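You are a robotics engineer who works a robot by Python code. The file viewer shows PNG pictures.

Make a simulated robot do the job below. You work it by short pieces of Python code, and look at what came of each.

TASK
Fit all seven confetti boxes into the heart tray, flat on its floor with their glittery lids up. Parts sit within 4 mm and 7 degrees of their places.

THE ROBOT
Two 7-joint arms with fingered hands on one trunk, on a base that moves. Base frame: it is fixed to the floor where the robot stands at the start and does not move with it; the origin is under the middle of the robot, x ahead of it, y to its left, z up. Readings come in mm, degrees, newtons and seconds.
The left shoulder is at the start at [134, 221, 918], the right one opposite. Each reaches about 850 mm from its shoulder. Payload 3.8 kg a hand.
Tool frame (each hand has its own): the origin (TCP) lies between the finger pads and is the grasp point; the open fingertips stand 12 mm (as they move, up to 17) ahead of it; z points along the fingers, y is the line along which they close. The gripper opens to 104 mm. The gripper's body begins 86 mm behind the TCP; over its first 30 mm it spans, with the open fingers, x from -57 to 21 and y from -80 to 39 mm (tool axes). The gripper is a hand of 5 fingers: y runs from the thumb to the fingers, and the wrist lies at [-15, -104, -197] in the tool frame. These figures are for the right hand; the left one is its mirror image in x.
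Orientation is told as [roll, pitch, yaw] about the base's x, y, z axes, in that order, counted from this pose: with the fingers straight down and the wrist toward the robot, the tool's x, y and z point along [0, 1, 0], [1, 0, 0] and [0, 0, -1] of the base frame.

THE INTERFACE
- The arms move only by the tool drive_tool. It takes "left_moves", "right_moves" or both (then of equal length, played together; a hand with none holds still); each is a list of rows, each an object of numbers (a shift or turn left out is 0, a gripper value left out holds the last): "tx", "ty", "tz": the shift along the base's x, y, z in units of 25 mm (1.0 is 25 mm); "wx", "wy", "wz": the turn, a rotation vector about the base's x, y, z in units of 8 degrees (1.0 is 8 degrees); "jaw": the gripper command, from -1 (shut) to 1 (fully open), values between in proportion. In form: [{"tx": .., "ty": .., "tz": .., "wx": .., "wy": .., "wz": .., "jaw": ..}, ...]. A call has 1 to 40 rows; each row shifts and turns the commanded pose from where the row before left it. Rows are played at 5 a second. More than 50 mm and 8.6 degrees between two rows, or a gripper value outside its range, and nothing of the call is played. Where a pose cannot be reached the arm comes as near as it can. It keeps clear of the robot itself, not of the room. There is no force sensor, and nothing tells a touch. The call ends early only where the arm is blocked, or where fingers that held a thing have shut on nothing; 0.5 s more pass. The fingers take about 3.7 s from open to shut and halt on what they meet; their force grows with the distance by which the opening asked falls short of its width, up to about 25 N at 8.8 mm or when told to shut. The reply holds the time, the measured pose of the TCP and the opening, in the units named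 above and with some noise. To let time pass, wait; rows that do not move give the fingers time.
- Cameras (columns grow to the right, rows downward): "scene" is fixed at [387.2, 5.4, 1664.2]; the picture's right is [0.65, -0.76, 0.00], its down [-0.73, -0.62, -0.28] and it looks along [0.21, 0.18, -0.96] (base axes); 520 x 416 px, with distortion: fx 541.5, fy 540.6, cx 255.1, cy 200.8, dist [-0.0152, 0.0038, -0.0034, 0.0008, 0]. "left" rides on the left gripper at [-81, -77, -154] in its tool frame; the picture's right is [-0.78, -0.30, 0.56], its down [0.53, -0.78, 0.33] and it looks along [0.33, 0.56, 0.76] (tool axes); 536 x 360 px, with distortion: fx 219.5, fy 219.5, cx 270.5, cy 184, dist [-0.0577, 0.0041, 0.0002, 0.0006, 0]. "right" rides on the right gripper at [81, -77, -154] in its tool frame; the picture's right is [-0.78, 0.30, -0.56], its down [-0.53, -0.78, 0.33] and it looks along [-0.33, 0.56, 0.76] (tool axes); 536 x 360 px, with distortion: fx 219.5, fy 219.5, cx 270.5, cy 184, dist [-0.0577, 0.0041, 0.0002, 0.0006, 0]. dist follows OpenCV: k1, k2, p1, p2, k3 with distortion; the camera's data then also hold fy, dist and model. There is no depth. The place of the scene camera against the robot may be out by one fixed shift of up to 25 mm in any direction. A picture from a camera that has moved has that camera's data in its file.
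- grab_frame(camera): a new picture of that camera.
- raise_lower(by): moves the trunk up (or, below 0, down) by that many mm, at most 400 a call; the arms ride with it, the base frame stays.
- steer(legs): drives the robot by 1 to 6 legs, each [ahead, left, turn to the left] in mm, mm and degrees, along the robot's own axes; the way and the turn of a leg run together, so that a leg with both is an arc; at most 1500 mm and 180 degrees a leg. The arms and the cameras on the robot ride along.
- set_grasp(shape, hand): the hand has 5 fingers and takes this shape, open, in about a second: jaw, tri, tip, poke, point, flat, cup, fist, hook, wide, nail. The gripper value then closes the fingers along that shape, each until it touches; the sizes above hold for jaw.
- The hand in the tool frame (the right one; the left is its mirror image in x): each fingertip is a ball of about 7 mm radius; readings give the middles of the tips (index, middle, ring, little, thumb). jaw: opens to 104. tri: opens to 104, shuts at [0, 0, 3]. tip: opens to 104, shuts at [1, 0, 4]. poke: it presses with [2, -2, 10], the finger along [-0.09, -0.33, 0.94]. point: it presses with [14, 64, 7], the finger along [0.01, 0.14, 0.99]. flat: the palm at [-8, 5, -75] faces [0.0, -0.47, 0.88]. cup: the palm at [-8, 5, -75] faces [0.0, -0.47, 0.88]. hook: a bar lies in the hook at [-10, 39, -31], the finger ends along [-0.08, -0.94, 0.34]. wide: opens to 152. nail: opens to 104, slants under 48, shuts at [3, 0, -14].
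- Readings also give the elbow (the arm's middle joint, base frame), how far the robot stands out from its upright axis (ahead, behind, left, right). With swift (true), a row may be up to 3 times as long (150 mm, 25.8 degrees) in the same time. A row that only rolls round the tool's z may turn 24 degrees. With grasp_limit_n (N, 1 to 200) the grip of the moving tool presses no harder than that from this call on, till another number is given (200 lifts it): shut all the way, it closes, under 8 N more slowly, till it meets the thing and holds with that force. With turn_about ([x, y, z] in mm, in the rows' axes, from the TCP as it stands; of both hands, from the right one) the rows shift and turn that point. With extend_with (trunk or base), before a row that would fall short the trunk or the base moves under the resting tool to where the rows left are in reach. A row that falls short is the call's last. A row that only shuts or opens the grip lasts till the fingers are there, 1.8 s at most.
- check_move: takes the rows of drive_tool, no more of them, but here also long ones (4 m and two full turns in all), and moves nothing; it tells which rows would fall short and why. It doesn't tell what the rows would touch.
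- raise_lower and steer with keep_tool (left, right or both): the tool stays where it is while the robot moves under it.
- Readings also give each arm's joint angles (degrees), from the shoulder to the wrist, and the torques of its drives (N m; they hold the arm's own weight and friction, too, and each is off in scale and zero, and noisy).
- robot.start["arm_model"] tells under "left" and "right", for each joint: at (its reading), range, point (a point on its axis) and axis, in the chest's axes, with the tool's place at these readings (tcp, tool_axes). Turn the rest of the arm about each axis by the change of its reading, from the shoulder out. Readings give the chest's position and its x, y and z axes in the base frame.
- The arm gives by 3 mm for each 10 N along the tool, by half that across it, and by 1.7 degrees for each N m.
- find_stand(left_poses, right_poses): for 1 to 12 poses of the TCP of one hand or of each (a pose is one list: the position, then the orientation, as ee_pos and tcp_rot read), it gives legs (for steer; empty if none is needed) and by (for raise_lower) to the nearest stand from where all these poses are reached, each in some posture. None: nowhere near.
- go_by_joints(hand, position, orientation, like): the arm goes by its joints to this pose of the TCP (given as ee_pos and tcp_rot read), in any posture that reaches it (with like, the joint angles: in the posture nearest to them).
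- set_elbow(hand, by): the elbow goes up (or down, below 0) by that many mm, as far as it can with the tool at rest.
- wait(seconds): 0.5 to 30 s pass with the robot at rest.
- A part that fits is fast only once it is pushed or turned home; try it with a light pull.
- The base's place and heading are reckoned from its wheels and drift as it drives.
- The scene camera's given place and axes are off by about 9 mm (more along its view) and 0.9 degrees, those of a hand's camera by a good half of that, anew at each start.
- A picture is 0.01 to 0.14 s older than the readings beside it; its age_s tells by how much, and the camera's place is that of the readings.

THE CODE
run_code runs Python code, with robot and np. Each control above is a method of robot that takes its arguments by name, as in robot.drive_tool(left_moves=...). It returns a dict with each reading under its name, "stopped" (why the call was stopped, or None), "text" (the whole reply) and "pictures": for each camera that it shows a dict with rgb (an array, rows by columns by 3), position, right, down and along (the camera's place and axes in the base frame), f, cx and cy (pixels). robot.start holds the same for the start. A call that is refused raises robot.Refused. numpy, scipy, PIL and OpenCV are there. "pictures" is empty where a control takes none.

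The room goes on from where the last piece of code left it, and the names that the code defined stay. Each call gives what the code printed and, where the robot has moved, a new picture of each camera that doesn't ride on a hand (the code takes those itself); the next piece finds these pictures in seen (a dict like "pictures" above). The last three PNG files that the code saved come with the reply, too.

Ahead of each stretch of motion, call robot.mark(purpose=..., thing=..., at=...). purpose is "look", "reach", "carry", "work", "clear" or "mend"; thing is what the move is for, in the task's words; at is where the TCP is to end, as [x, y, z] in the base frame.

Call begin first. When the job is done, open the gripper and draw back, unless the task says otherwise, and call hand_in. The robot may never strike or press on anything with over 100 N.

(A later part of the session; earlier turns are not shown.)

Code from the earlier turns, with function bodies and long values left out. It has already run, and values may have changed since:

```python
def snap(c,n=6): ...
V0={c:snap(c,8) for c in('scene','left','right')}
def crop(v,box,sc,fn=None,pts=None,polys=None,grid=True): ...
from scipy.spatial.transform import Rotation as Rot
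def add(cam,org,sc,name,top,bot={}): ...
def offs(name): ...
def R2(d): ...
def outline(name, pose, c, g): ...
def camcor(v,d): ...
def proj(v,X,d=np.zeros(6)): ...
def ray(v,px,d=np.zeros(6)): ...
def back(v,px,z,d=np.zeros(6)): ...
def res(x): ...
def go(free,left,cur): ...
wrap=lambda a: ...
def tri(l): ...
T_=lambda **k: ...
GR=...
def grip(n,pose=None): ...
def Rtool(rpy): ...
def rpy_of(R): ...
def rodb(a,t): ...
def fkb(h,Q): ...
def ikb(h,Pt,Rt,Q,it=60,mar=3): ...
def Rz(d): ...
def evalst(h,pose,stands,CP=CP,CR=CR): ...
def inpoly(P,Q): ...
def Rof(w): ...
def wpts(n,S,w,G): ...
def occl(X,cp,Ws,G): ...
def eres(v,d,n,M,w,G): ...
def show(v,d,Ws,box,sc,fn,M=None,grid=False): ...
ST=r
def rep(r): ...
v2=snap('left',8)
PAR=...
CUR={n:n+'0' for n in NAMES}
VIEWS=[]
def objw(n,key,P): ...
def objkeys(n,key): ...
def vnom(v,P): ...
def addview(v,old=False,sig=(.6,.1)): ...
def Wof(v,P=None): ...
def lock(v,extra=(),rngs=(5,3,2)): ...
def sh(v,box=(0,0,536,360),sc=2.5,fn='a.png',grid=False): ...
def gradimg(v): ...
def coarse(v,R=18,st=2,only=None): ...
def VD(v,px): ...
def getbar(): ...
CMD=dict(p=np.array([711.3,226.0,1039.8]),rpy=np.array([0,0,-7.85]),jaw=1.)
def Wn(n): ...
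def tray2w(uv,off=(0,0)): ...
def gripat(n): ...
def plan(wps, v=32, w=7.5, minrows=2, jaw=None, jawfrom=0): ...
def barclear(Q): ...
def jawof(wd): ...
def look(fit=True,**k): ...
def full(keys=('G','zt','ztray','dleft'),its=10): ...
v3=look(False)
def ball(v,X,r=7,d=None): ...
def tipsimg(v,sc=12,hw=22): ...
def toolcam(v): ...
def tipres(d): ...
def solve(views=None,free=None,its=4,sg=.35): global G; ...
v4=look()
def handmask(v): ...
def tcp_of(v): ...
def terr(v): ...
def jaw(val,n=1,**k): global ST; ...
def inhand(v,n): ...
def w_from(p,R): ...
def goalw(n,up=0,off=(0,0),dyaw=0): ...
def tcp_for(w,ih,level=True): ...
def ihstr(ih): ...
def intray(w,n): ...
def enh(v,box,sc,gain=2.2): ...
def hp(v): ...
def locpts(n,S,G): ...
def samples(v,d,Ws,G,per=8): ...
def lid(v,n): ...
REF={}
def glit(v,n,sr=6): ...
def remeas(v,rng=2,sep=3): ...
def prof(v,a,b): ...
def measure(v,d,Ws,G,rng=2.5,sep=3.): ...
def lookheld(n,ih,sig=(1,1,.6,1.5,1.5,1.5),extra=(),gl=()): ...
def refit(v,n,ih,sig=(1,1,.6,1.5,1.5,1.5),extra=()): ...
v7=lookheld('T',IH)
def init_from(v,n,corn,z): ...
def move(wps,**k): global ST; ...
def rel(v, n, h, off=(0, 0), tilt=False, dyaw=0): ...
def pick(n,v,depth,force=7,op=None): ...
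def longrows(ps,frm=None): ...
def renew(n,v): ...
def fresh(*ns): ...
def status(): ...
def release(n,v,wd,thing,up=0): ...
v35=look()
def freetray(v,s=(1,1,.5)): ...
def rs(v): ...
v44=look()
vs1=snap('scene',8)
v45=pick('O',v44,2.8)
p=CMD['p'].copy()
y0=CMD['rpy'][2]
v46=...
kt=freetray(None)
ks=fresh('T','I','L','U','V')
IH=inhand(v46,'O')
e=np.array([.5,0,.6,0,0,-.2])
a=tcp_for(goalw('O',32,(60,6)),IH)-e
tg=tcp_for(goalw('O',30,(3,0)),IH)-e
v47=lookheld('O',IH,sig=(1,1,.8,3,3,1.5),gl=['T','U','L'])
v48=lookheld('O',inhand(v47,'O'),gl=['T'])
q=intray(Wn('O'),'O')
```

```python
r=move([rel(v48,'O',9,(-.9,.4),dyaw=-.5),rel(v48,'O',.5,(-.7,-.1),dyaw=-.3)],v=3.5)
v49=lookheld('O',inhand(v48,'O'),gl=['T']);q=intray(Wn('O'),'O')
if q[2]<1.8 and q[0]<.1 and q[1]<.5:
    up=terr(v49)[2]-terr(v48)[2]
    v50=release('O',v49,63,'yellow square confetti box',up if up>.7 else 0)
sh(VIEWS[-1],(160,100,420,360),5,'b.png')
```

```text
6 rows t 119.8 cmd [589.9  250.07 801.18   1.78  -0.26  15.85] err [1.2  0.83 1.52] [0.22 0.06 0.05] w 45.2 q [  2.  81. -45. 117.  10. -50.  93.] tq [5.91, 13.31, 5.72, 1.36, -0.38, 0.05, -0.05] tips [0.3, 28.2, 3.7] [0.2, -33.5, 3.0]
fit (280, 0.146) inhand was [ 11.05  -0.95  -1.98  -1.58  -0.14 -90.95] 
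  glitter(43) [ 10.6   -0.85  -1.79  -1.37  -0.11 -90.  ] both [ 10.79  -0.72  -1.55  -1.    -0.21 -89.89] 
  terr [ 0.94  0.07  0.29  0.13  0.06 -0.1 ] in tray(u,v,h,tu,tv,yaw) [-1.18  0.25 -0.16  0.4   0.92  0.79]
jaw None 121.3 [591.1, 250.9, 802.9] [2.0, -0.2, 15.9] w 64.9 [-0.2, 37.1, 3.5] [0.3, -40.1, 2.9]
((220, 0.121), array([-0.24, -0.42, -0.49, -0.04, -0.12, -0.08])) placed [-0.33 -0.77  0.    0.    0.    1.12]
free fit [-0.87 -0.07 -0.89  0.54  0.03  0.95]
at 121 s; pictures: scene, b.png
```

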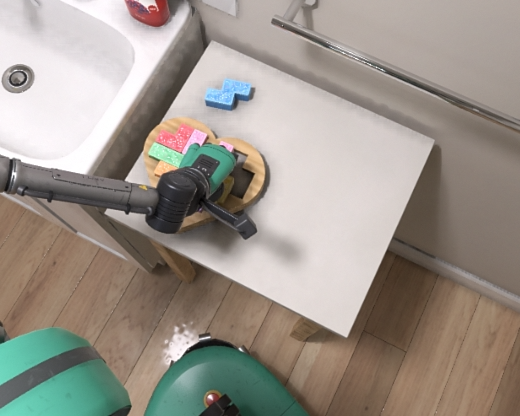

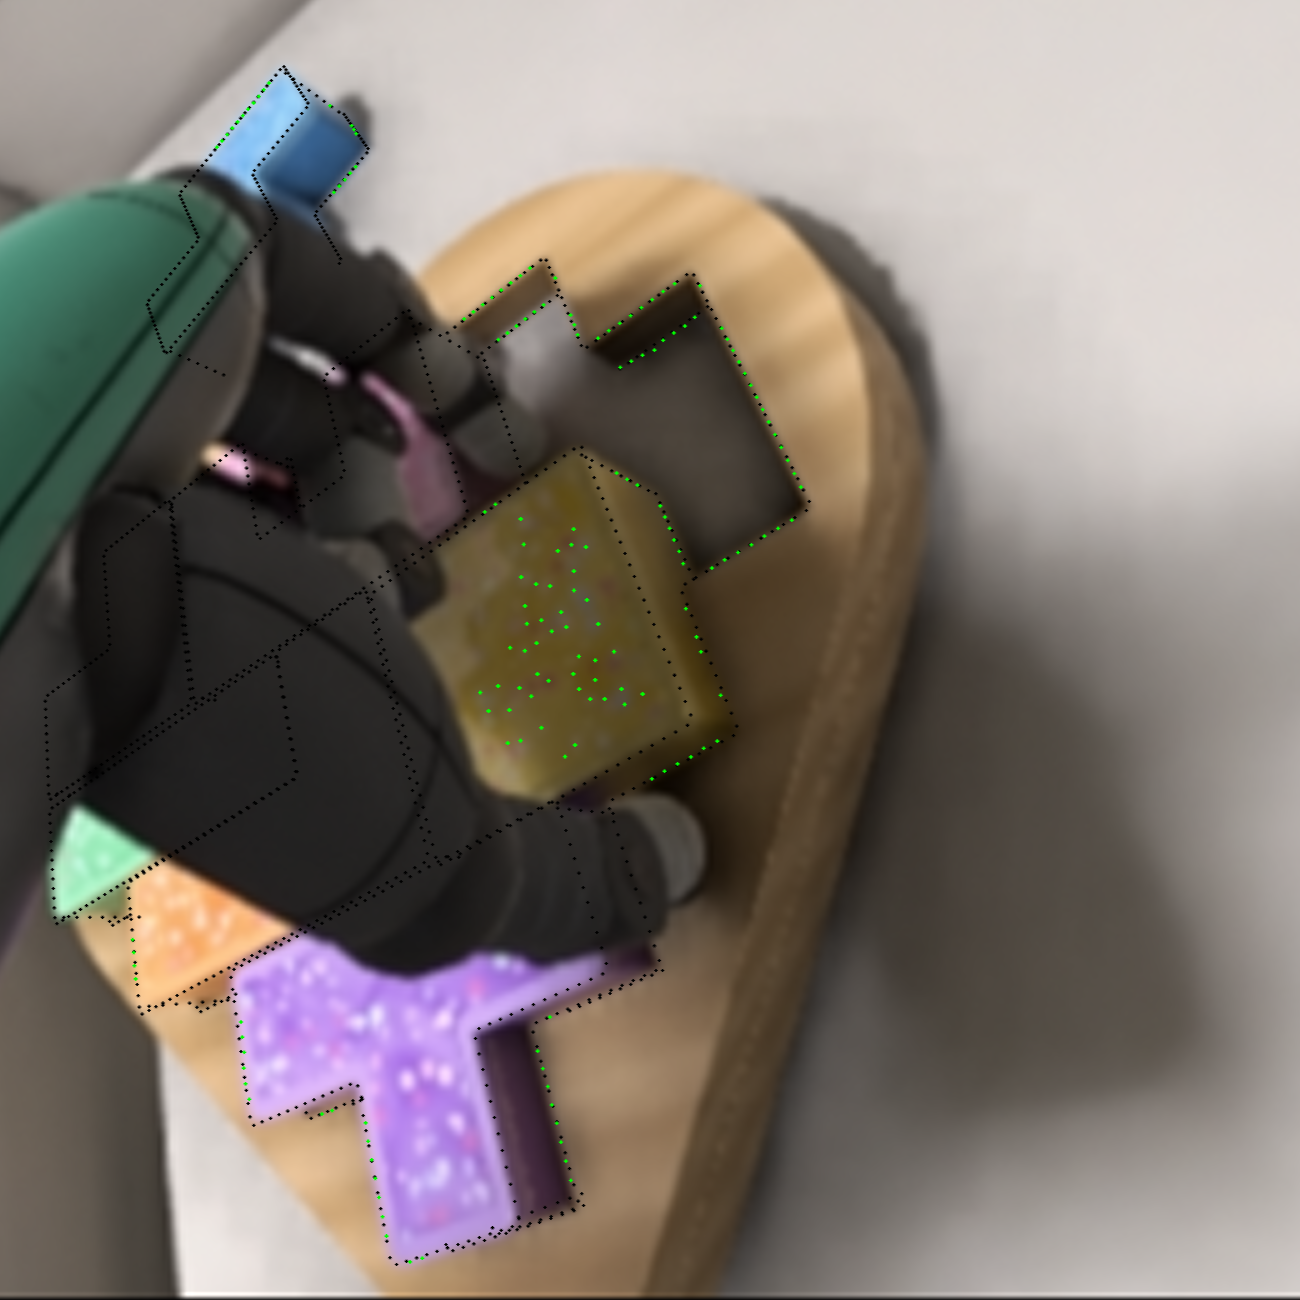

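```python
top=tri([VD(V0['left'],(136,135)),VD(v3,(14,71))]);neck=tri([VD(v3,(44,85)),VD(v7,(4,68)),VD(v35,(3,41))]);print(top,neck)
ax=neck[0][:2]
def rad(v,pxs):
    p_,D_=ray(*VD(v,np.array(pxs)/2.5));o=[]
    for D in D_:
        t=(ax-p_[:2])@D[:2]/(D[:2]@D[:2]);X=p_+t*D;o.append((int(X[2]),int(np.linalg.norm(X[:2]-ax))))
    return o
print(rad(v7,[(100,170),(185,193),(260,240),(380,300),(60,230),(140,300),(240,335),(330,380)]))
print(rad(v2,[(310,820),(385,775),(450,775),(515,763),(310,882),(400,868),(470,858)]))
print(rad(v35,[(130,133),(200,178),(315,248),(105,195),(200,245),(280,292)]))
print('tap lever',tri([VD(v3,(27,161)),VD(v35,(6,110))]),'spout',tri([VD(v3,(68,188)),VD(v35,(44,138))]))
print('sink far corner top',tri([VD(v7,(170,106)),VD(v35,(143,89)),VD(v4,(153,115))]))
GR['S']=((6.43,4),90,50)
g,yw=gripat('S');print(g,yw)
cp=np.array(ST['chest position']);cr=np.array(ST['chest axes']).T
def armpts(Q):
    q=np.array([ST['left_joint angles']],float);o=[]
    for t in Q:
        q,e,ps,m=ikb('left',((t[:3]-cp)@cr)[None],(cr.T@Rtool(t[3:]))[None],q,it=14);o.append((ps[0]@cr.T+cp,q[0].copy()))
    return o
for roll in(0,12):
    Qs=np.linspace(np.r_[CMD['p'],CMD['rpy']],np.r_[g-[0,0,3],roll,0,yw],12);P_,q_=armpts(Qs)[-1];print(roll,P_[[3,5,6]].round(),np.linalg.norm(P_[[5,6],:2]-ax,axis=1),q_.round())
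```

```text
(array([ 748.68,  555.21, 1064.59]), [np.float64(0.4), np.float64(0.4)]) (array([ 751.07,  560.58, 1032.97]), [np.float64(1.1), np.float64(1.4), np.float64(1.0)])
[(1002, 21), (967, 33), (925, 31), (847, 36), (1004, 16), (961, 32), (910, 27), (850, 30)]
[(989, 7), (941, 30), (886, 26), (821, 30), (986, 26), (926, 28), (869, 32)]
[(976, 24), (930, 22), (842, 22), (970, 21), (910, 21), (848, 24)]
tap lever (array([ 600.35,  766.63, 1003.98]), [np.float64(0.0), np.float64(0.0)]) spout (array([565.68, 783.11, 916.18]), [np.float64(0.7), np.float64(0.7)])
sink far corner top (array([810.75, 514.95, 838.33]), [np.float64(3.4), np.float64(2.1), np.float64(5.5)])
[727.75 372.44 785.78] -62.51961413349507
0 [[ 465.  272. 1144.]
 [ 701.  448.  996.]
 [ 716.  417.  953.]] [123.67 147.58] [  57.   39.  -38.    5.   99.  -74. -113.]
12 [[ 377.  343. 1114.]
 [ 656.  453.  979.]
 [ 680.  428.  936.]] [143.44 150.75] [  32.   54.  -36.   42.  111.  -56. -103.]
at 121 s; pictures: none, as the robot has not moved
```

```python
p=CMD['p'].copy();rp=CMD['rpy'].copy()
wps=[np.r_[p+[0,-.5,22],rp],np.r_[p+[25,15,38],0,0,rp[2]-22],np.r_[g+[-22,-28,32],0,0,yw+2]]
rows,Q=plan(wps,v=25);dl=(g-[0,0,3]-wps[-1][:3])/25
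ck=robot.check_move(left_moves=rows+[dict(tx=dl[0],ty=dl[1],tz=dl[2],wz=-.25)]);print(ck['text'],barclear(Q))
if 'every row is in reach' in ck['text']:
    robot.mark(purpose='reach',thing='blue S confetti box',at=(g-[0,0,2.5]).tolist())
    r=move(wps,v=25)
    vs2=snap('scene',8);crop(vs2,(60,0,330,250),5,'a.png',grid=False)
    v51=look();sh(v51,fn='b.png')
```

```text
left hand would fall short: row 14 (row 14: the arm is stretched; short by 12.0 mm and 1.0 degrees; the last pose is in reach with the trunk moved by -150.0 mm; with extend_with the robot looks for a place from which the rows are in reach)
left fingertips at the last pose, as now bent (base frame): [[745.0, 339.0, 780.0], [734.0, 380.0, 832.0], [747.0, 391.0, 841.0], [757.0, 397.0, 847.0], [710.0, 408.0, 781.0]] [202. 198. 190. 176. 162. 148. 135. 121. 108.  97.  87.  78.  74.  73.]
at 121 s; pictures: scene
```

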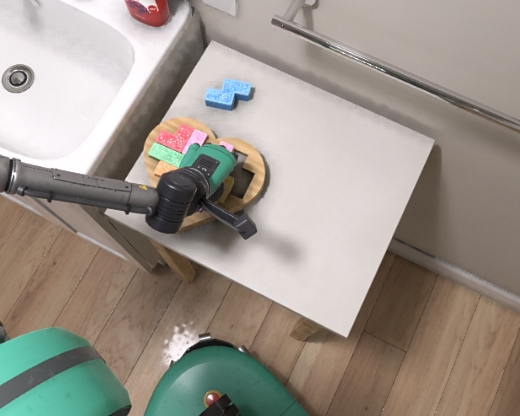

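```python
RL=13.
wps=[np.r_[p+[0,-.5,22],rp],np.r_[p+[25,15,38],5,0,rp[2]-22],np.r_[g+[-14,-18,34],RL,0,yw+3],np.r_[g+[0,0,19],RL,0,yw]]
rows,Q=plan(wps,v=25)
def longrows(ps):
    Pn=[np.r_[CMD['p'],CMD['rpy']]]+[np.array(q,float) for q in ps]
    return [dict(zip(('tx','ty','tz','wx','wy','wz'),map(float,np.r_[(b-a)[:3]/25,np.degrees(Rot.from_matrix(Rtool(b[3:])@Rtool(a[3:]).T).as_rotvec())/8]))) for a,b in zip(Pn[:-1],Pn[1:])]
tv=np.r_[tray2w(GR['S'][0]),835,RL,0,14.8]
ck=robot.check_move(left_moves=longrows(list(Q[1:])+[np.r_[g+[3,3,-6],RL,0,yw],np.r_[g+[0,0,40],RL,0,yw],tv,tv-[0,0,36,0,0,0]]));print(ck['text'],barclear(Q))
if 'every row is in reach' in ck['text']:
    robot.mark(purpose='reach',thing='blue S confetti box',at=(g-[0,0,2.5]).tolist())
    r=move(wps,v=25)
    vs2=snap('scene',8);crop(vs2,(60,0,330,250),5,'a.png',grid=False)
    v51=look();print(terr(v51));sh(v51,fn='b.png')
```

```text
every row is in reach
left fingertips at the last pose, as now bent (base frame): [[659.0, 241.0, 797.0], [619.0, 228.0, 849.0], [612.0, 240.0, 862.0], [609.0, 250.0, 870.0], [584.0, 221.0, 798.0]] [202. 198. 190. 177. 164. 152. 139. 127. 116. 105.  95.  86.  79.  75.  79.  83.]
15 rows t 124.9 cmd [727.75 372.44 804.78  13.     0.   -62.52] err [ 0.05 -0.64 -0.48] [ 0.    0.   -0.18] w 64.9 q [  30.   60.  -37.   50.  114.  -54. -100.] tq [9.46, 15.81, 6.08, 1.1, 0.61, 0.11, -0.03] tips [-0.2, 37.1, 3.5] [0.3, -40.1, 2.9]
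lock ((158, 0.096), array([-0.96, -0.3 , -0.01,  0.09, -0.  , -0.14]))
[-0.3   0.03  0.79 -0.03  0.06 -0.31]
at 125 s; pictures: scene, a.png, b.png
```

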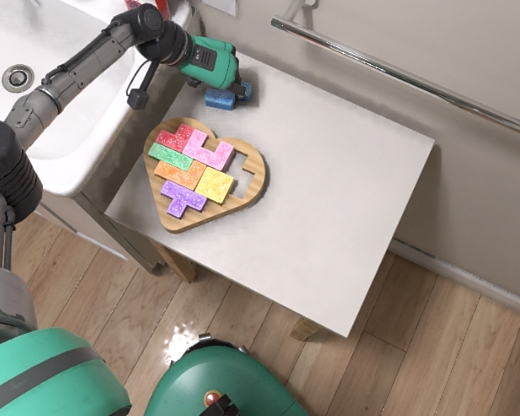

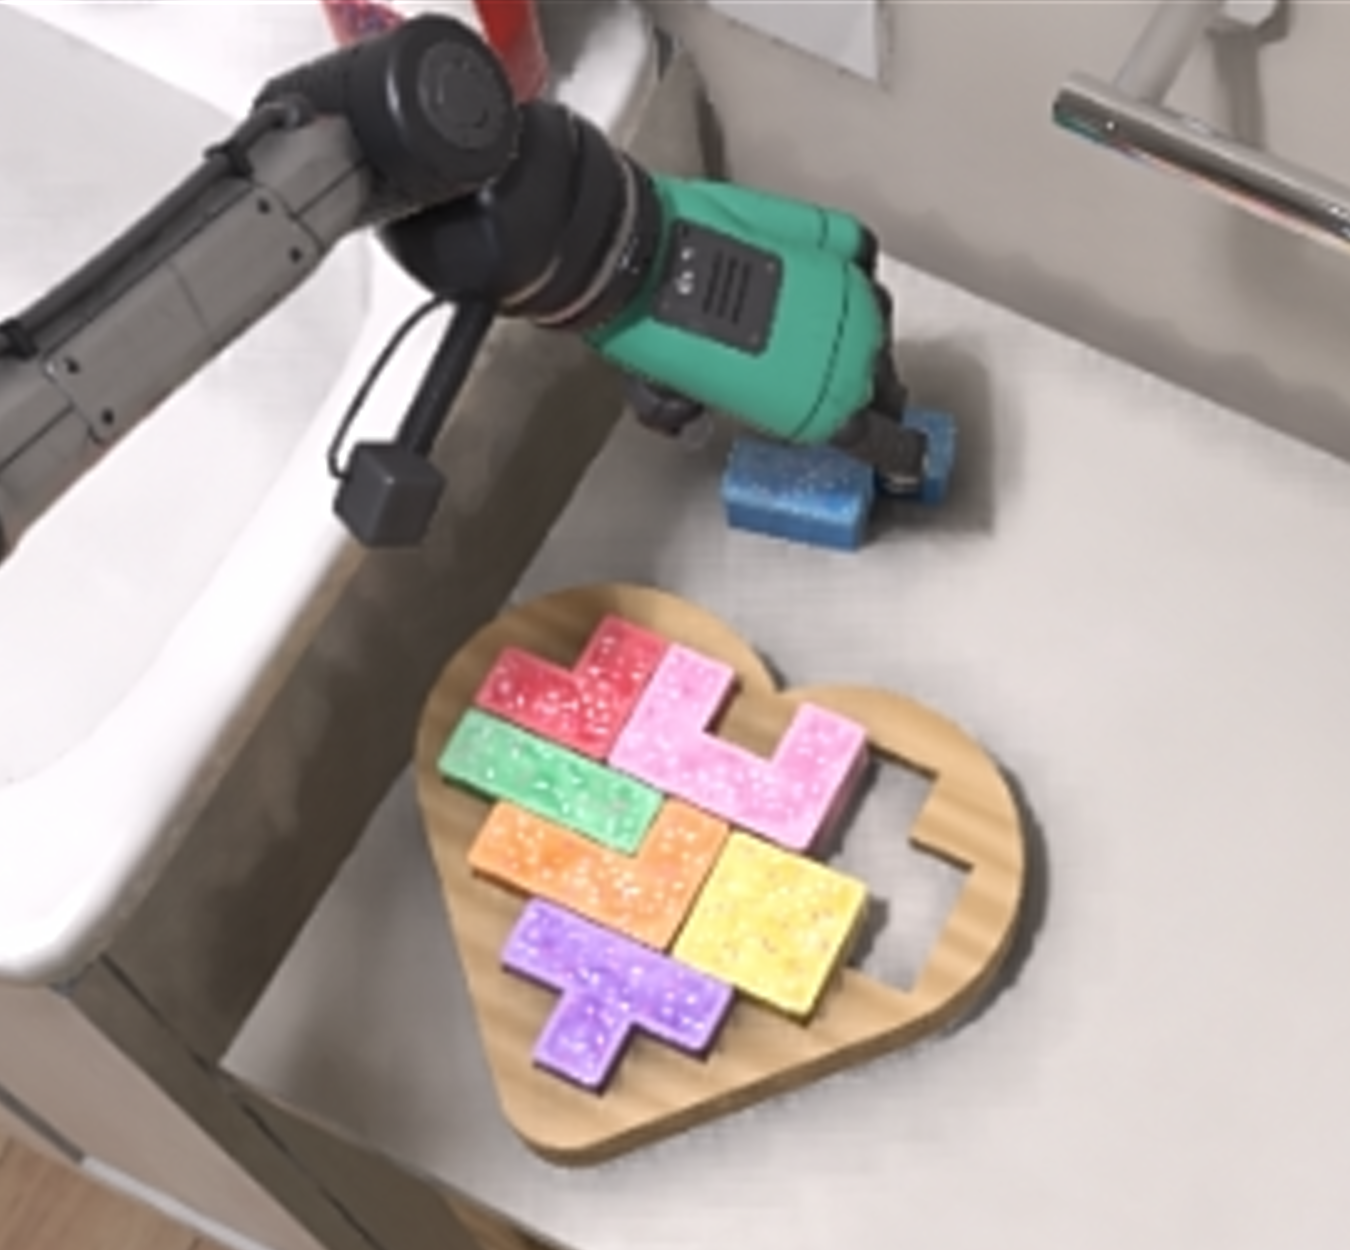

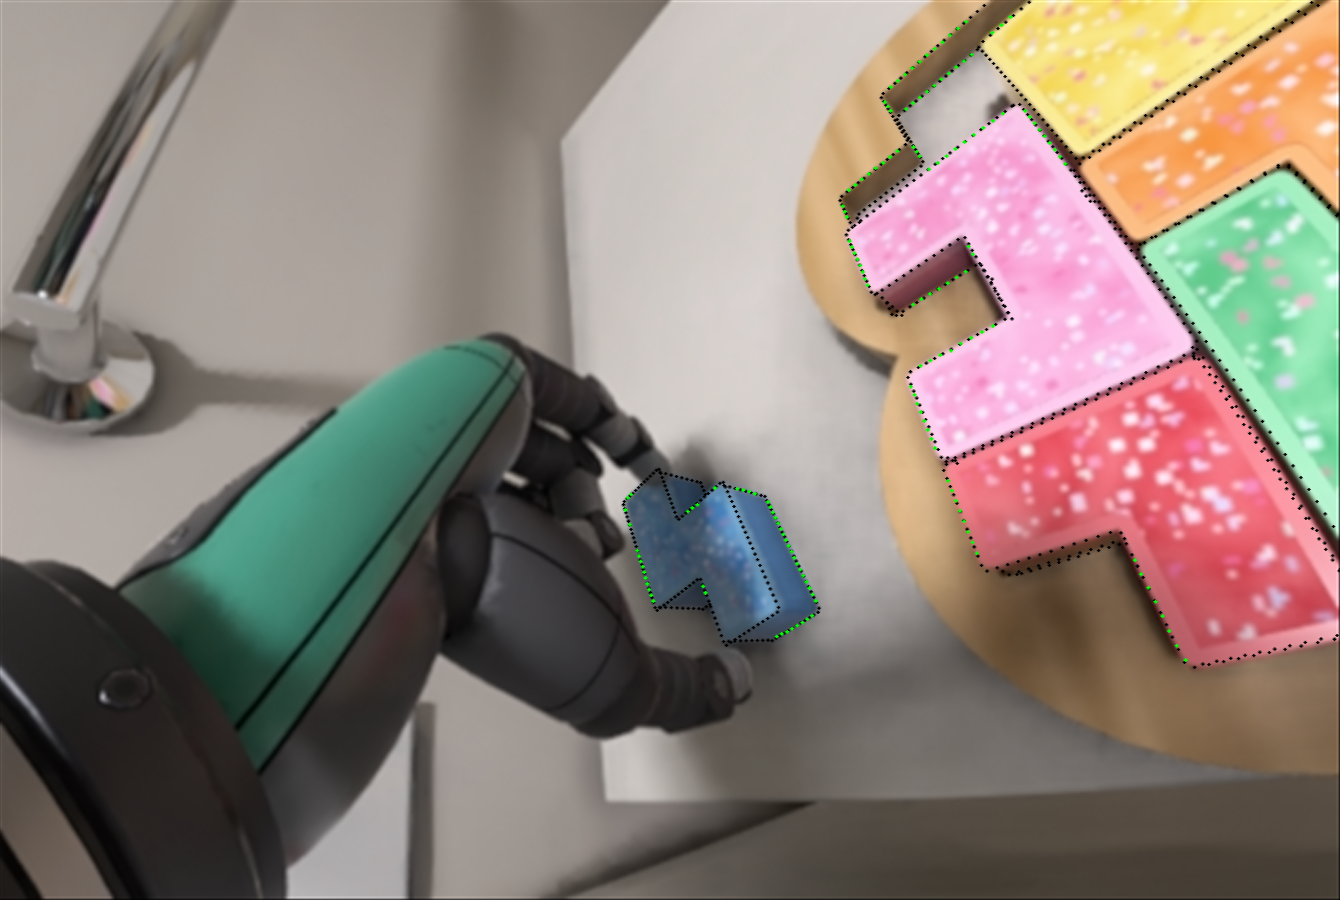

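```python
ks=fresh('O');v51['objs']['O']=ks[0];addview(vs2);vs2['objs'].pop('S');v51['gl']=['U','O','V']
for k in range(2):
    remeas(vs2,1.5,2.5);remeas(v51,1.5);full(('S0','dleft'),5)
status();REF['S']=v51;e=terr(v51);print(e)
g,yw=gripat('S')
move([np.r_[g-e[:3]+[0,0,-2.6],RL,0,yw-e[5]]],v=9);jaw(-1,1,grasp_limit_n=7)
w=Wn('S');Rt=Rtool([RL,0,yw]);IH=(Rt.T@(w[:3]-g+[0,0,2.6]),Rt.T@Rof(w))
v52=lookheld('S',IH,sig=(2,2,1,2,2,2),gl=['U','V']);IH=inhand(v52,'S');p=CMD['p'].copy();rp=CMD['rpy'].copy()
sh(v52,(220,140,380,310),7,'a.png',True)
if abs(Wn('S')[3:5]).max()<2.5 and ST['left_gripper_width']>40:
    robot.mark(purpose='carry',thing='blue S confetti box',at=tcp_for(goalw('S'),IH,False)[:3].tolist())
    r=move([np.r_[p+[0,-1,14],rp],np.r_[p+[-2,-14,34],rp+[0,0,3]]],v=10)
    v53=lookheld('S',IH,sig=(1,1,.8,3,3,1.5),gl=['U','V']);sh(v53,(220,140,380,310),7,'b.png',True)
```

```text
19509 0.091
S0 [743.73 366.11 -62.52] [0.15 0.15 0.05]
dleft [-1.25  4.08  6.66 -0.34 -0.17 -0.08] [0.13 0.15 0.18 0.03 0.02 0.03]
19502 0.091
S0 [743.72 366.12 -62.52] [0.15 0.15 0.05]
dleft [-1.26  4.08  6.67 -0.34 -0.17 -0.08] [0.13 0.15 0.18 0.03 0.02 0.03]
T [ 0.03 -0.49  0.06]; I [-0.74 -0.68  0.19]; L [-0.9  -0.33 -0.  ]; O [ 0.04 -1.19  1.66]; U [ 0.11  0.05 -0.48]; V [-0.47  0.8  -0.36]; 
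[-0.16  0.28  0.61 -0.03  0.   -0.22]
5 rows t 126.1 cmd [727.94 372.22 782.58  13.     0.   -62.31] err [ 0.56 -0.32 -0.18] [ 0.   -0.1  -0.29] w 64.9 q [  31.   56.  -37.   44.  113.  -54. -104.] tq [8.98, 15.82, 5.44, 1.49, 0.6, 0.14, -0.01] tips [-0.2, 37.1, 3.5] [0.3, -40.1, 2.9]
jaw None 127.6 [728.4, 372.0, 782.5] [13.1, -0.1, -62.6] w 45.0 [0.0, 29.1, 3.8] [0.5, -33.0, 2.3]
fit (411, 0.138) inhand was [ 11.49  13.02  -0.02 -13.     0.    -0.  ] 
  glitter(26) [ 11.84  11.88  -0.51 -13.05   0.17  -0.05] both [ 11.85  11.91  -0.47 -13.17   0.04  -0.06] 
  terr [-0.72  0.51  0.35  0.02 -0.   -0.37] in tray(u,v,h,tu,tv,yaw) [-90.04 138.58 -17.55  -0.15   0.01 -77.69]
6 rows t 129.1 cmd [725.94 358.22 816.58  13.     0.   -59.31] err [ 0.56 -0.42  0.22] [ 0.3  -0.3  -0.39] w 43.9 q [ 25.  63. -36.  60. 113. -48. -92.] tq [8.74, 16.22, 7.04, 0.8, 0.56, 0.22, -0.05] tips [0.0, 29.1, 3.8] [0.5, -33.0, 2.3]
fit (446, 0.114) inhand was [ 11.85  11.91  -0.47 -13.17   0.04  -0.06] 
  glitter(27) [ 12.04  11.9   -0.3  -14.39  -0.51  -0.2 ] both [ 12.14  11.98  -0.14 -14.27  -0.45  -0.18] 
  terr [ 0.13  0.54  0.05  0.2  -0.19 -0.44] in tray(u,v,h,tu,tv,yaw) [-77.18 134.36  15.97  -0.87  -0.89 -74.93]
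at 129 s; pictures: scene, a.png, b.png
```

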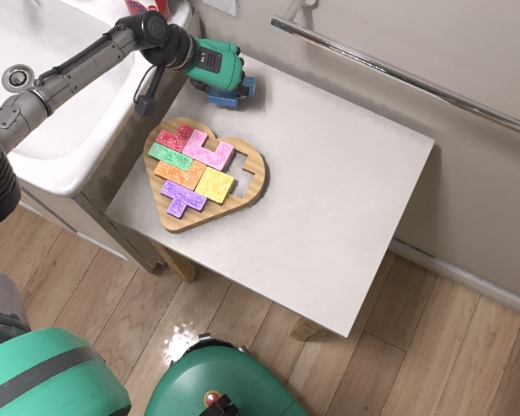

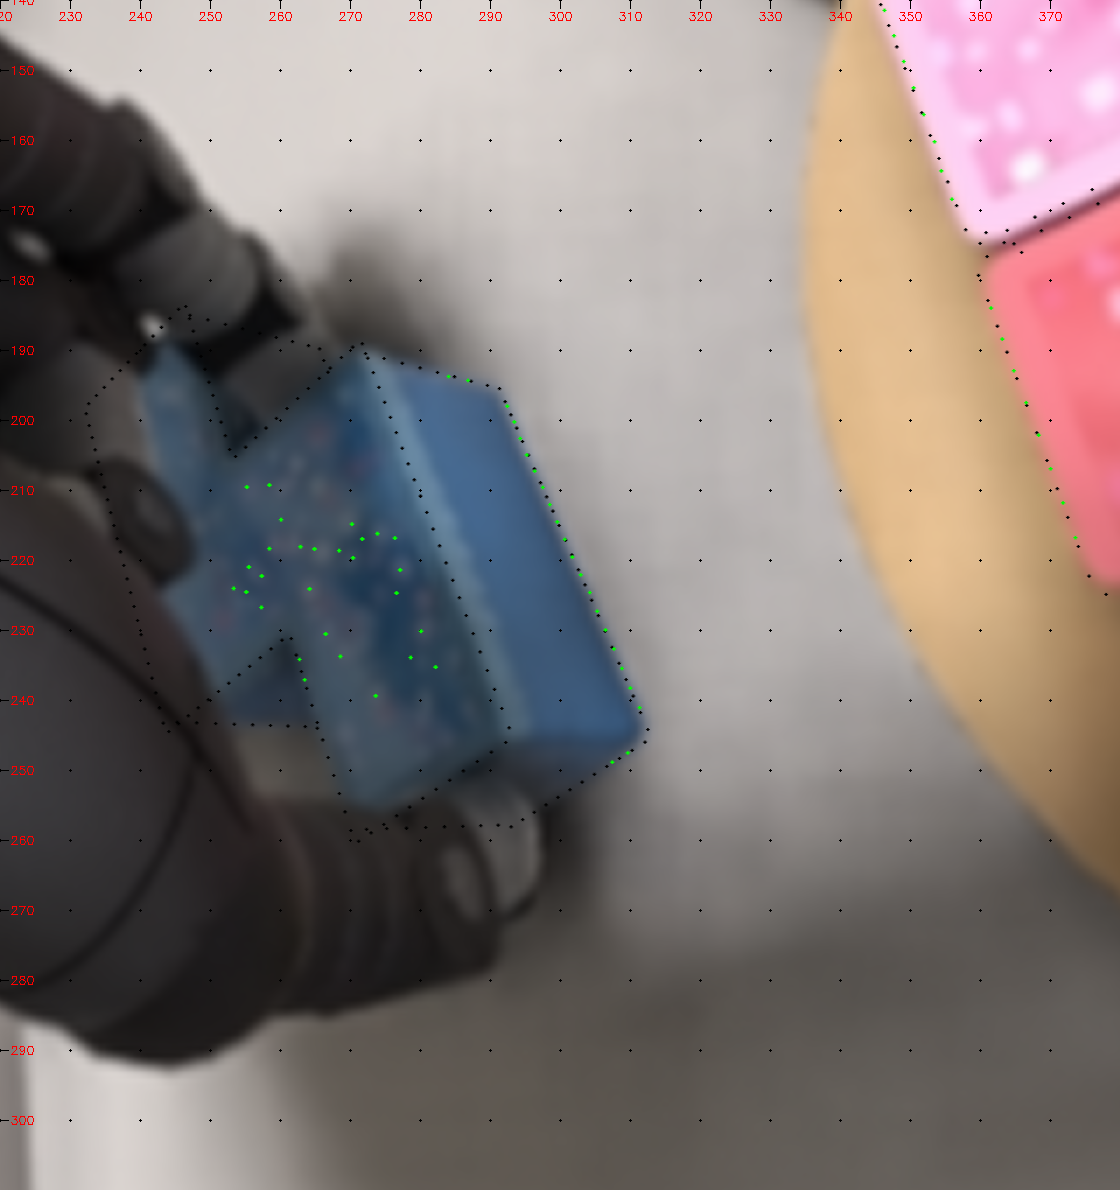

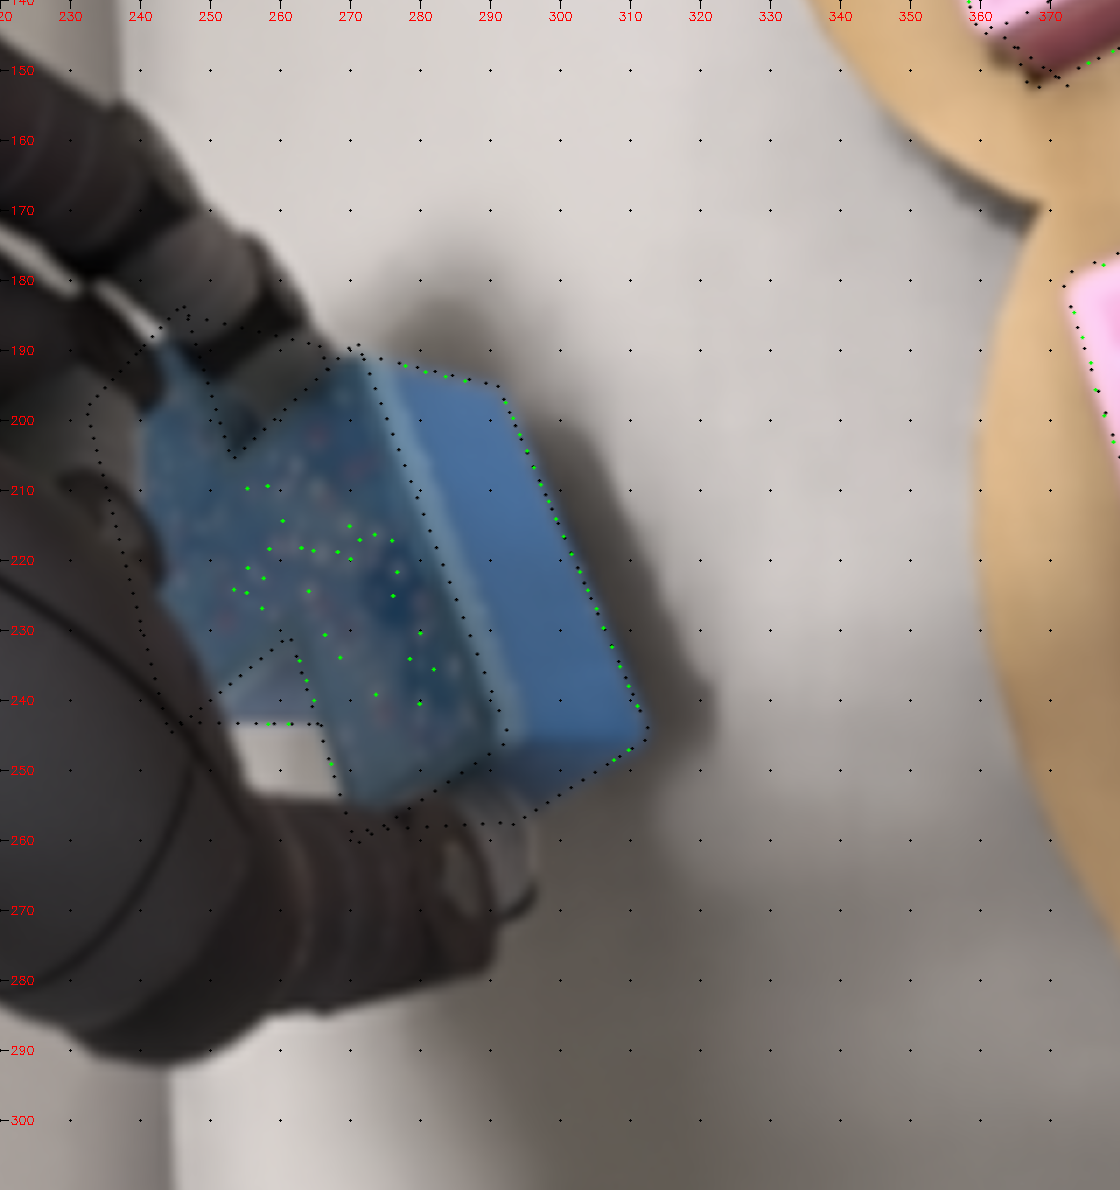

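```python
IH=inhand(v53,'S');p=CMD['p'].copy();rp=CMD['rpy'].copy()
e=np.array([.6,-.8,.6,0,0,-.1]);a=tcp_for(goalw('S',20,(16,40)),IH,False)-e;tg=tcp_for(goalw('S',16.8,(4.5,4.5)),IH,False)-e
wps=[np.r_[705,285,820,RL+.5,0,-18],a-[0,0,0,0,0,2],tg];rows,Q=plan(wps,v=15,w=5.5);print(barclear(Q))
r=move(wps,v=15,w=5.5)
v54=lookheld('S',IH,sig=(1,1,.8,3,3,1.5),gl=['O','T']);
solve([vs2,v51,v54],[v54['key'],CUR['O']],8);refit(v54,'S',IH,sig=(1,1,.8,3,3,1.5));status();rs(v54)
sh(v54,(160,100,420,360),5,'b.png')
```

```text
[ 70.  69.  67.  66.  65.  67.  69.  73.  78.  83.  88.  94. 101. 109. 120. 134. 147. 157. 162.]
18 rows t 133.1 cmd [628.53 227.79 816.78  14.27   0.44  15.29] err [ 0.07  0.61 -0.08] [ 0.03 -0.34 -0.39] w 43.9 q [ 10.  64. -42. 113.  11. -71.  71.] tq [6.65, 12.19, 6.46, 2.08, -0.55, 0.06, 0.05] tips [0.0, 29.1, 3.8] [0.5, -33.0, 2.3]
fit (220, 0.191) inhand was [ 12.14  11.98  -0.14 -14.27  -0.45  -0.18] 
  glitter(27) [ 12.09  11.96   0.03 -14.97  -0.04  -0.12] both [ 12.14  11.98   0.11 -14.8    0.1   -0.08] 
  terr [ 0.12 -0.27  0.01  0.17 -0.36 -0.5 ] in tray(u,v,h,tu,tv,yaw) [ 4.05  4.16 16.08 -0.18 -0.36 -0.23]
fit (221, 0.173) inhand was [ 12.14  11.98  -0.14 -14.27  -0.45  -0.18] 
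  glitter(27) [ 12.09  11.96   0.03 -14.97  -0.04  -0.12] both [ 12.14  11.98   0.11 -14.8    0.1   -0.08] 
  terr [ 0.11 -0.15  0.01  0.15 -0.38 -0.49] in tray(u,v,h,tu,tv,yaw) [ 3.93  4.18 16.08 -0.16 -0.37 -0.22]
T [ 0.03 -0.49  0.06]; I [-0.74 -0.68  0.19]; L [-0.9  -0.33 -0.  ]; O [-0.07 -1.13  1.54]; U [ 0.11  0.05 -0.48]; V [-0.47  0.8  -0.36]; 
{'tray': (16, 0, 0.33), 'S': (66, 27, 0.12), 'T': (79, 35, 0.19), 'I': (7, 0, 0.16), 'L': (5, 0, 0.11), 'V': (6, 0, 0.29), 'O': (42, 21, 0.21)}
at 133 s; pictures: scene, b.png
```

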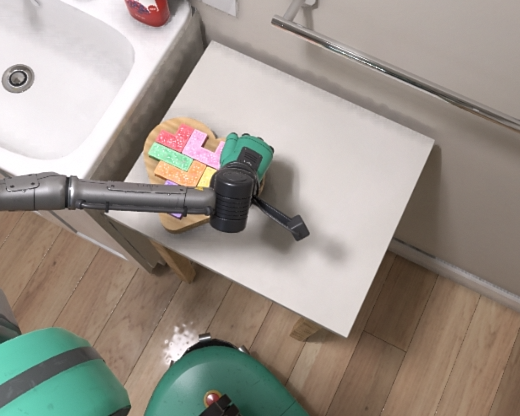

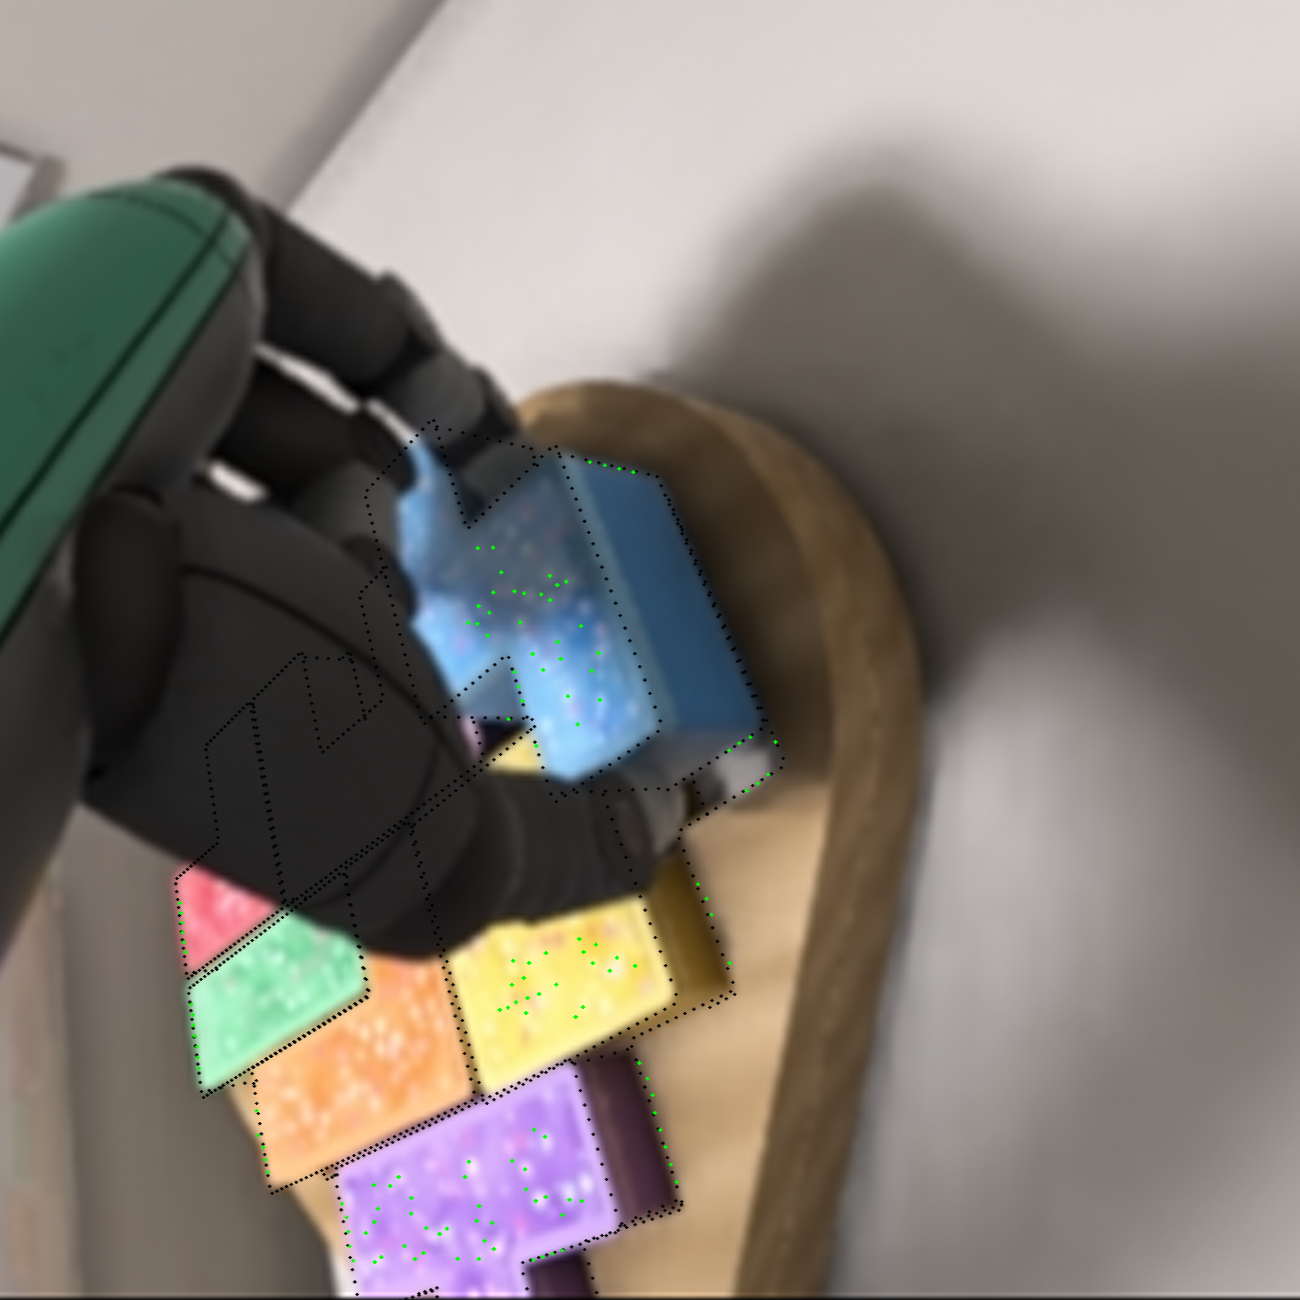

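```python
r=move([rel(v54,'S',14.3,(.4,.2))],v=3)
v55=lookheld('S',inhand(v54,'S'),gl=['O','T']);q=intray(Wn('S'),'S')
if -1.3<q[0]<.6 and abs(q[1])<.65 and abs(q[5])<.7:
    r=move([v55['cmd']-[0,0,6.5,0,0,0]],v=3)
    v56=lookheld('S',inhand(v55,'S'),gl=['O','T'])
sh(VIEWS[-1],(200,140,380,360),6,'b.png')
```

```text
4 rows t 134.1 cmd [623.82 230.14 815.01  14.27   0.44  15.51] err [0.88 0.56 1.99] [ 0.13 -0.34 -0.21] w 43.9 q [  9.  65. -41. 113.  11. -71.  72.] tq [6.6, 11.08, 6.77, 2.45, -0.62, -0.05, 0.05] tips [0.0, 29.1, 3.8] [0.5, -33.0, 2.3]
fit (242, 0.128) inhand was [ 12.14  11.98   0.11 -14.8    0.1   -0.08] 
  glitter(26) [ 12.15  12.01   0.13 -14.78   0.06  -0.12] both [ 12.19  12.04   0.2  -14.69   0.14  -0.08] 
  terr [ 0.81  0.48  0.41  0.22 -0.28 -0.25] in tray(u,v,h,tu,tv,yaw) [-0.23  0.99 14.62 -0.3  -0.19  0.24]
at 134 s; pictures: scene, b.png
```

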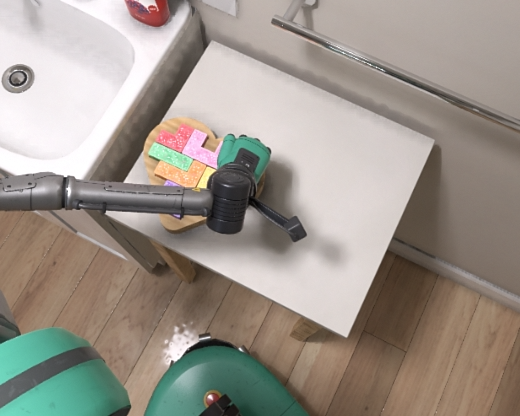

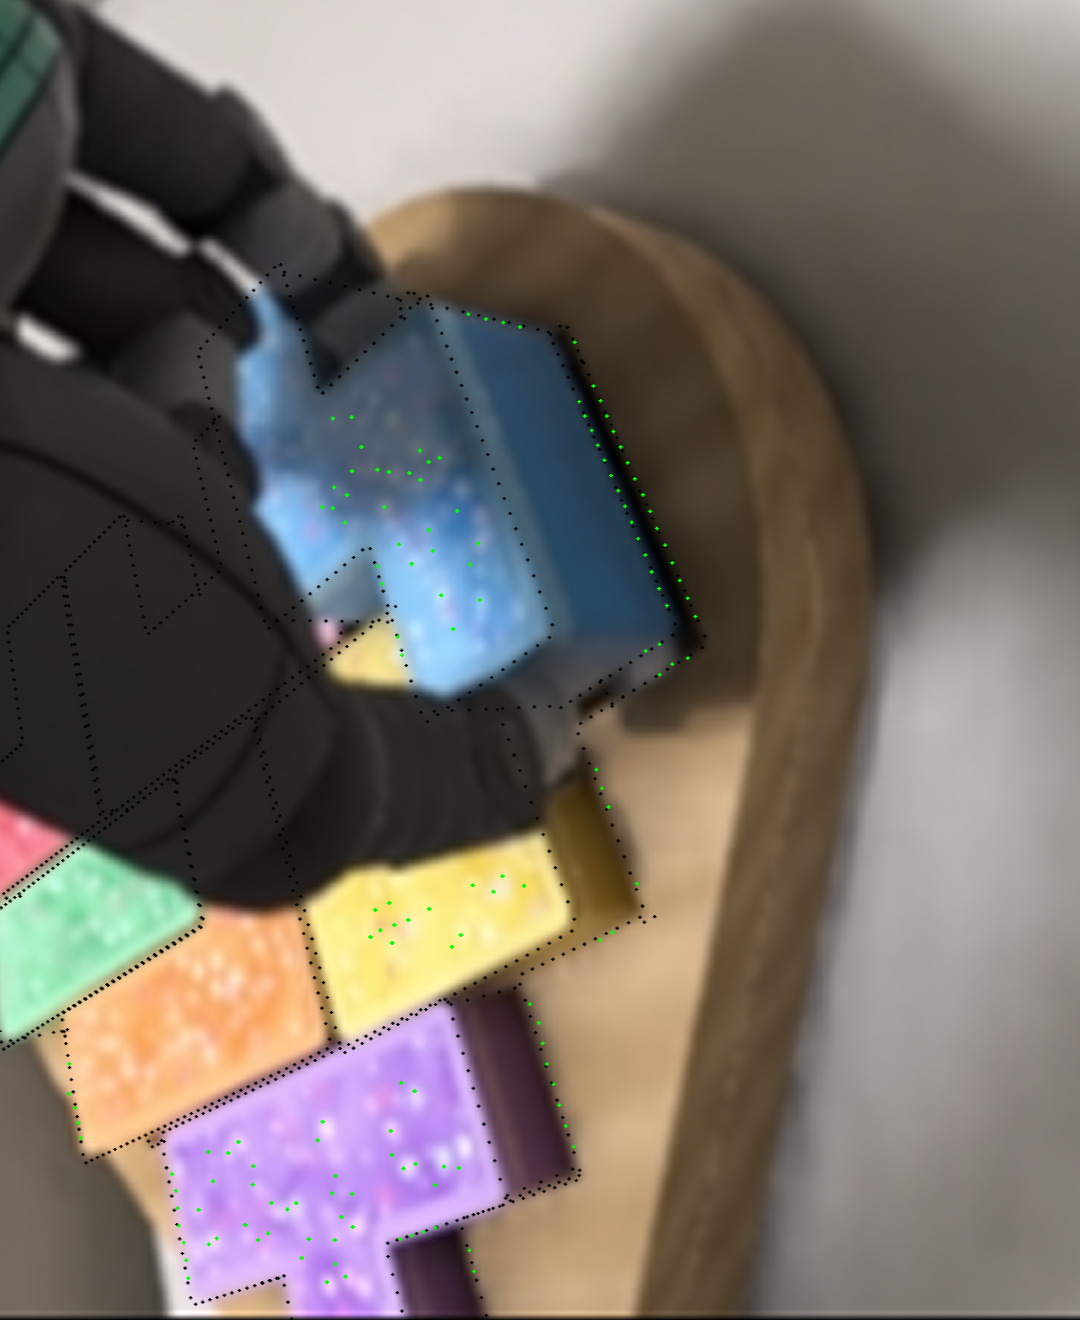

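```python
r=move([rel(v55,'S',13.6,(-.1,0),dyaw=.1),rel(v55,'S',8,(-.1,0),dyaw=.1)],v=2.2)
v56=lookheld('S',inhand(v55,'S'),gl=['O','T'])
sh(VIEWS[-1],(200,140,380,360),6,'b.png')
```

```text
5 rows t 135.3 cmd [622.87 229.78 808.39  14.27   0.44  15.37] err [1.23 1.12 1.01] [ 0.03 -0.24  0.03] w 43.9 q [  9.  64. -42. 112.  10. -71.  72.] tq [6.66, 11.24, 6.34, 2.26, -0.65, 0.01, 0.03] tips [0.0, 29.1, 3.8] [0.5, -33.0, 2.3]
fit (191, 0.137) inhand was [ 12.19  12.04   0.2  -14.69   0.14  -0.08] 
  glitter(28) [ 12.15  12.08   0.16 -14.92  -0.08  -0.23] both [ 12.2   12.11   0.23 -14.88  -0.09  -0.22] 
  terr [ 0.68  0.9  -0.29  0.11 -0.28  0.09] in tray(u,v,h,tu,tv,yaw) [-0.48  0.09  7.25 -0.07 -0.5   0.27]
at 135 s; pictures: scene, b.png
```

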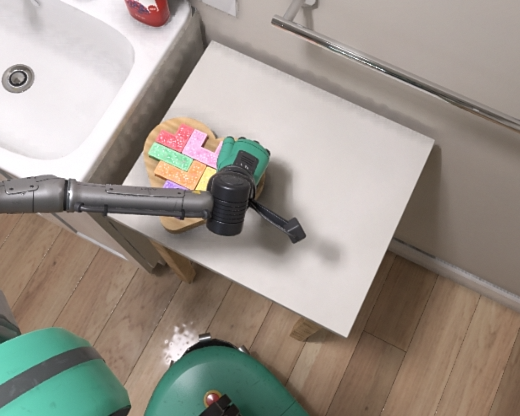

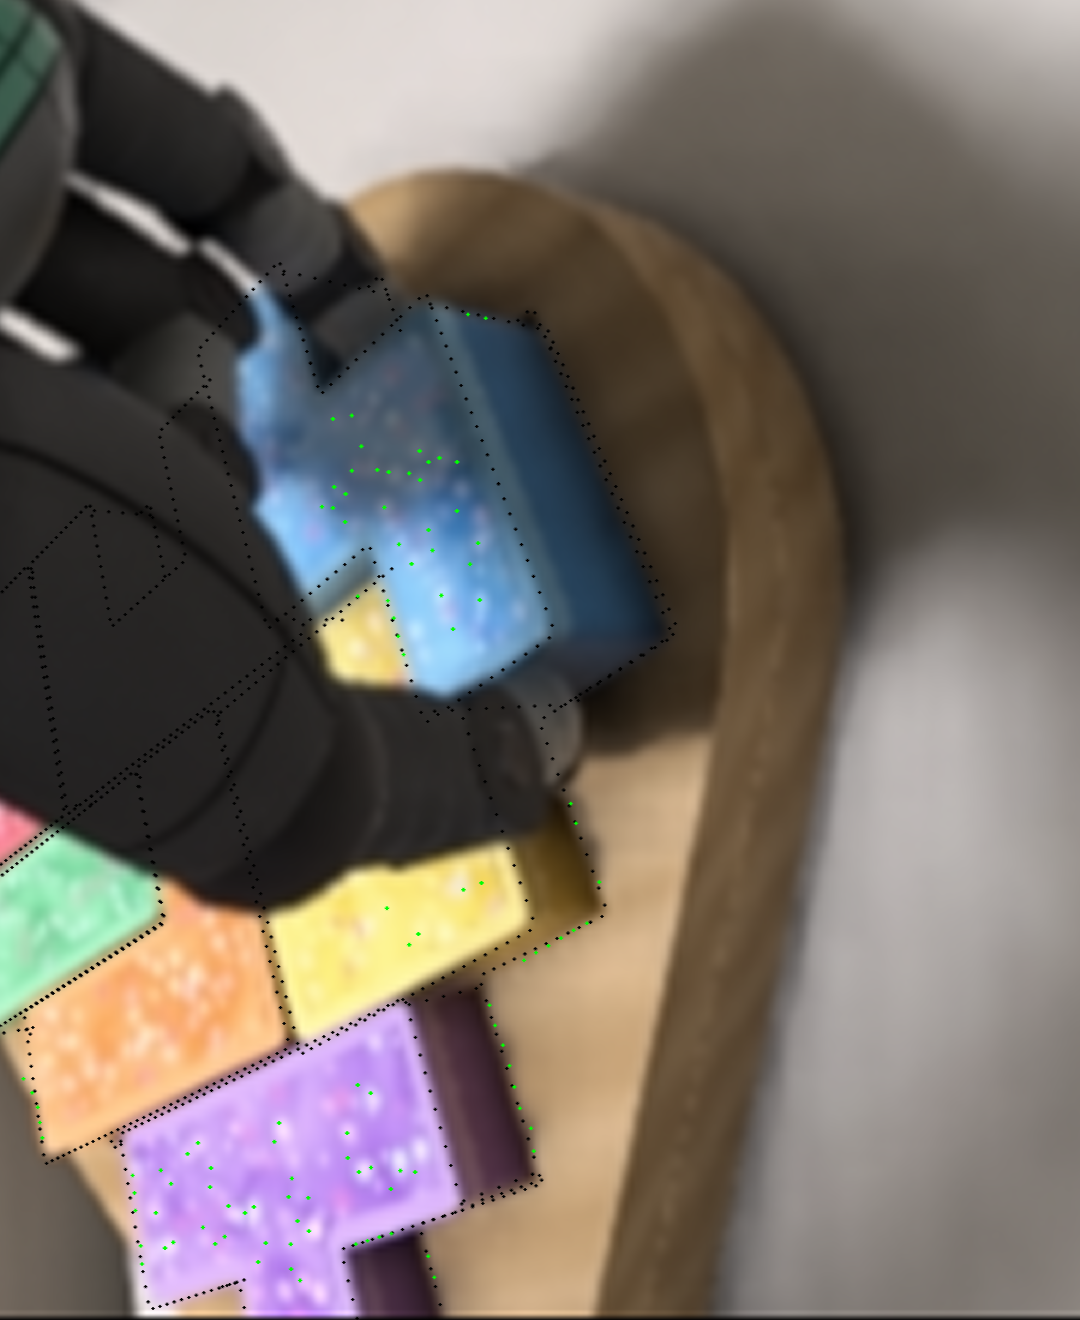

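```python
r=move([rel(v56,'S',.7,(-.1,0),dyaw=.2)],v=3)
v57=lookheld('S',inhand(v56,'S'),gl=['O','T']);q=intray(Wn('S'),'S')
if q[2]<2:
    up=terr(v57)[2]-terr(v56)[2]
    v58=release('S',v57,63,'blue S confetti box',up if up>.7 else 0)
sh(VIEWS[-1],(200,140,380,360),6,'b.png')
```

```text
4 rows t 136.4 cmd [622.87 229.4  801.84  14.27   0.44  15.29] err [1.13 0.5  0.76] [ 0.03 -0.14 -0.39] w 43.9 q [  9.  64. -42. 111.  10. -70.  72.] tq [6.85, 11.57, 6.6, 2.14, -0.52, 0.07, -0.04] tips [0.0, 29.1, 3.8] [0.5, -33.0, 2.3]
fit (195, 0.183) inhand was [ 12.2   12.11   0.23 -14.88  -0.09  -0.22] 
  glitter(26) [ 12.25  12.13   0.21 -14.44   0.01  -0.16] both [ 12.27  12.15   0.25 -14.41   0.01  -0.15] 
  terr [ 1.04 -0.52  1.06  0.1  -0.3  -0.42] in tray(u,v,h,tu,tv,yaw) [ 1.19  0.1   2.05 -0.15 -0.04 -0.23]
at 136 s; pictures: scene, b.png
```

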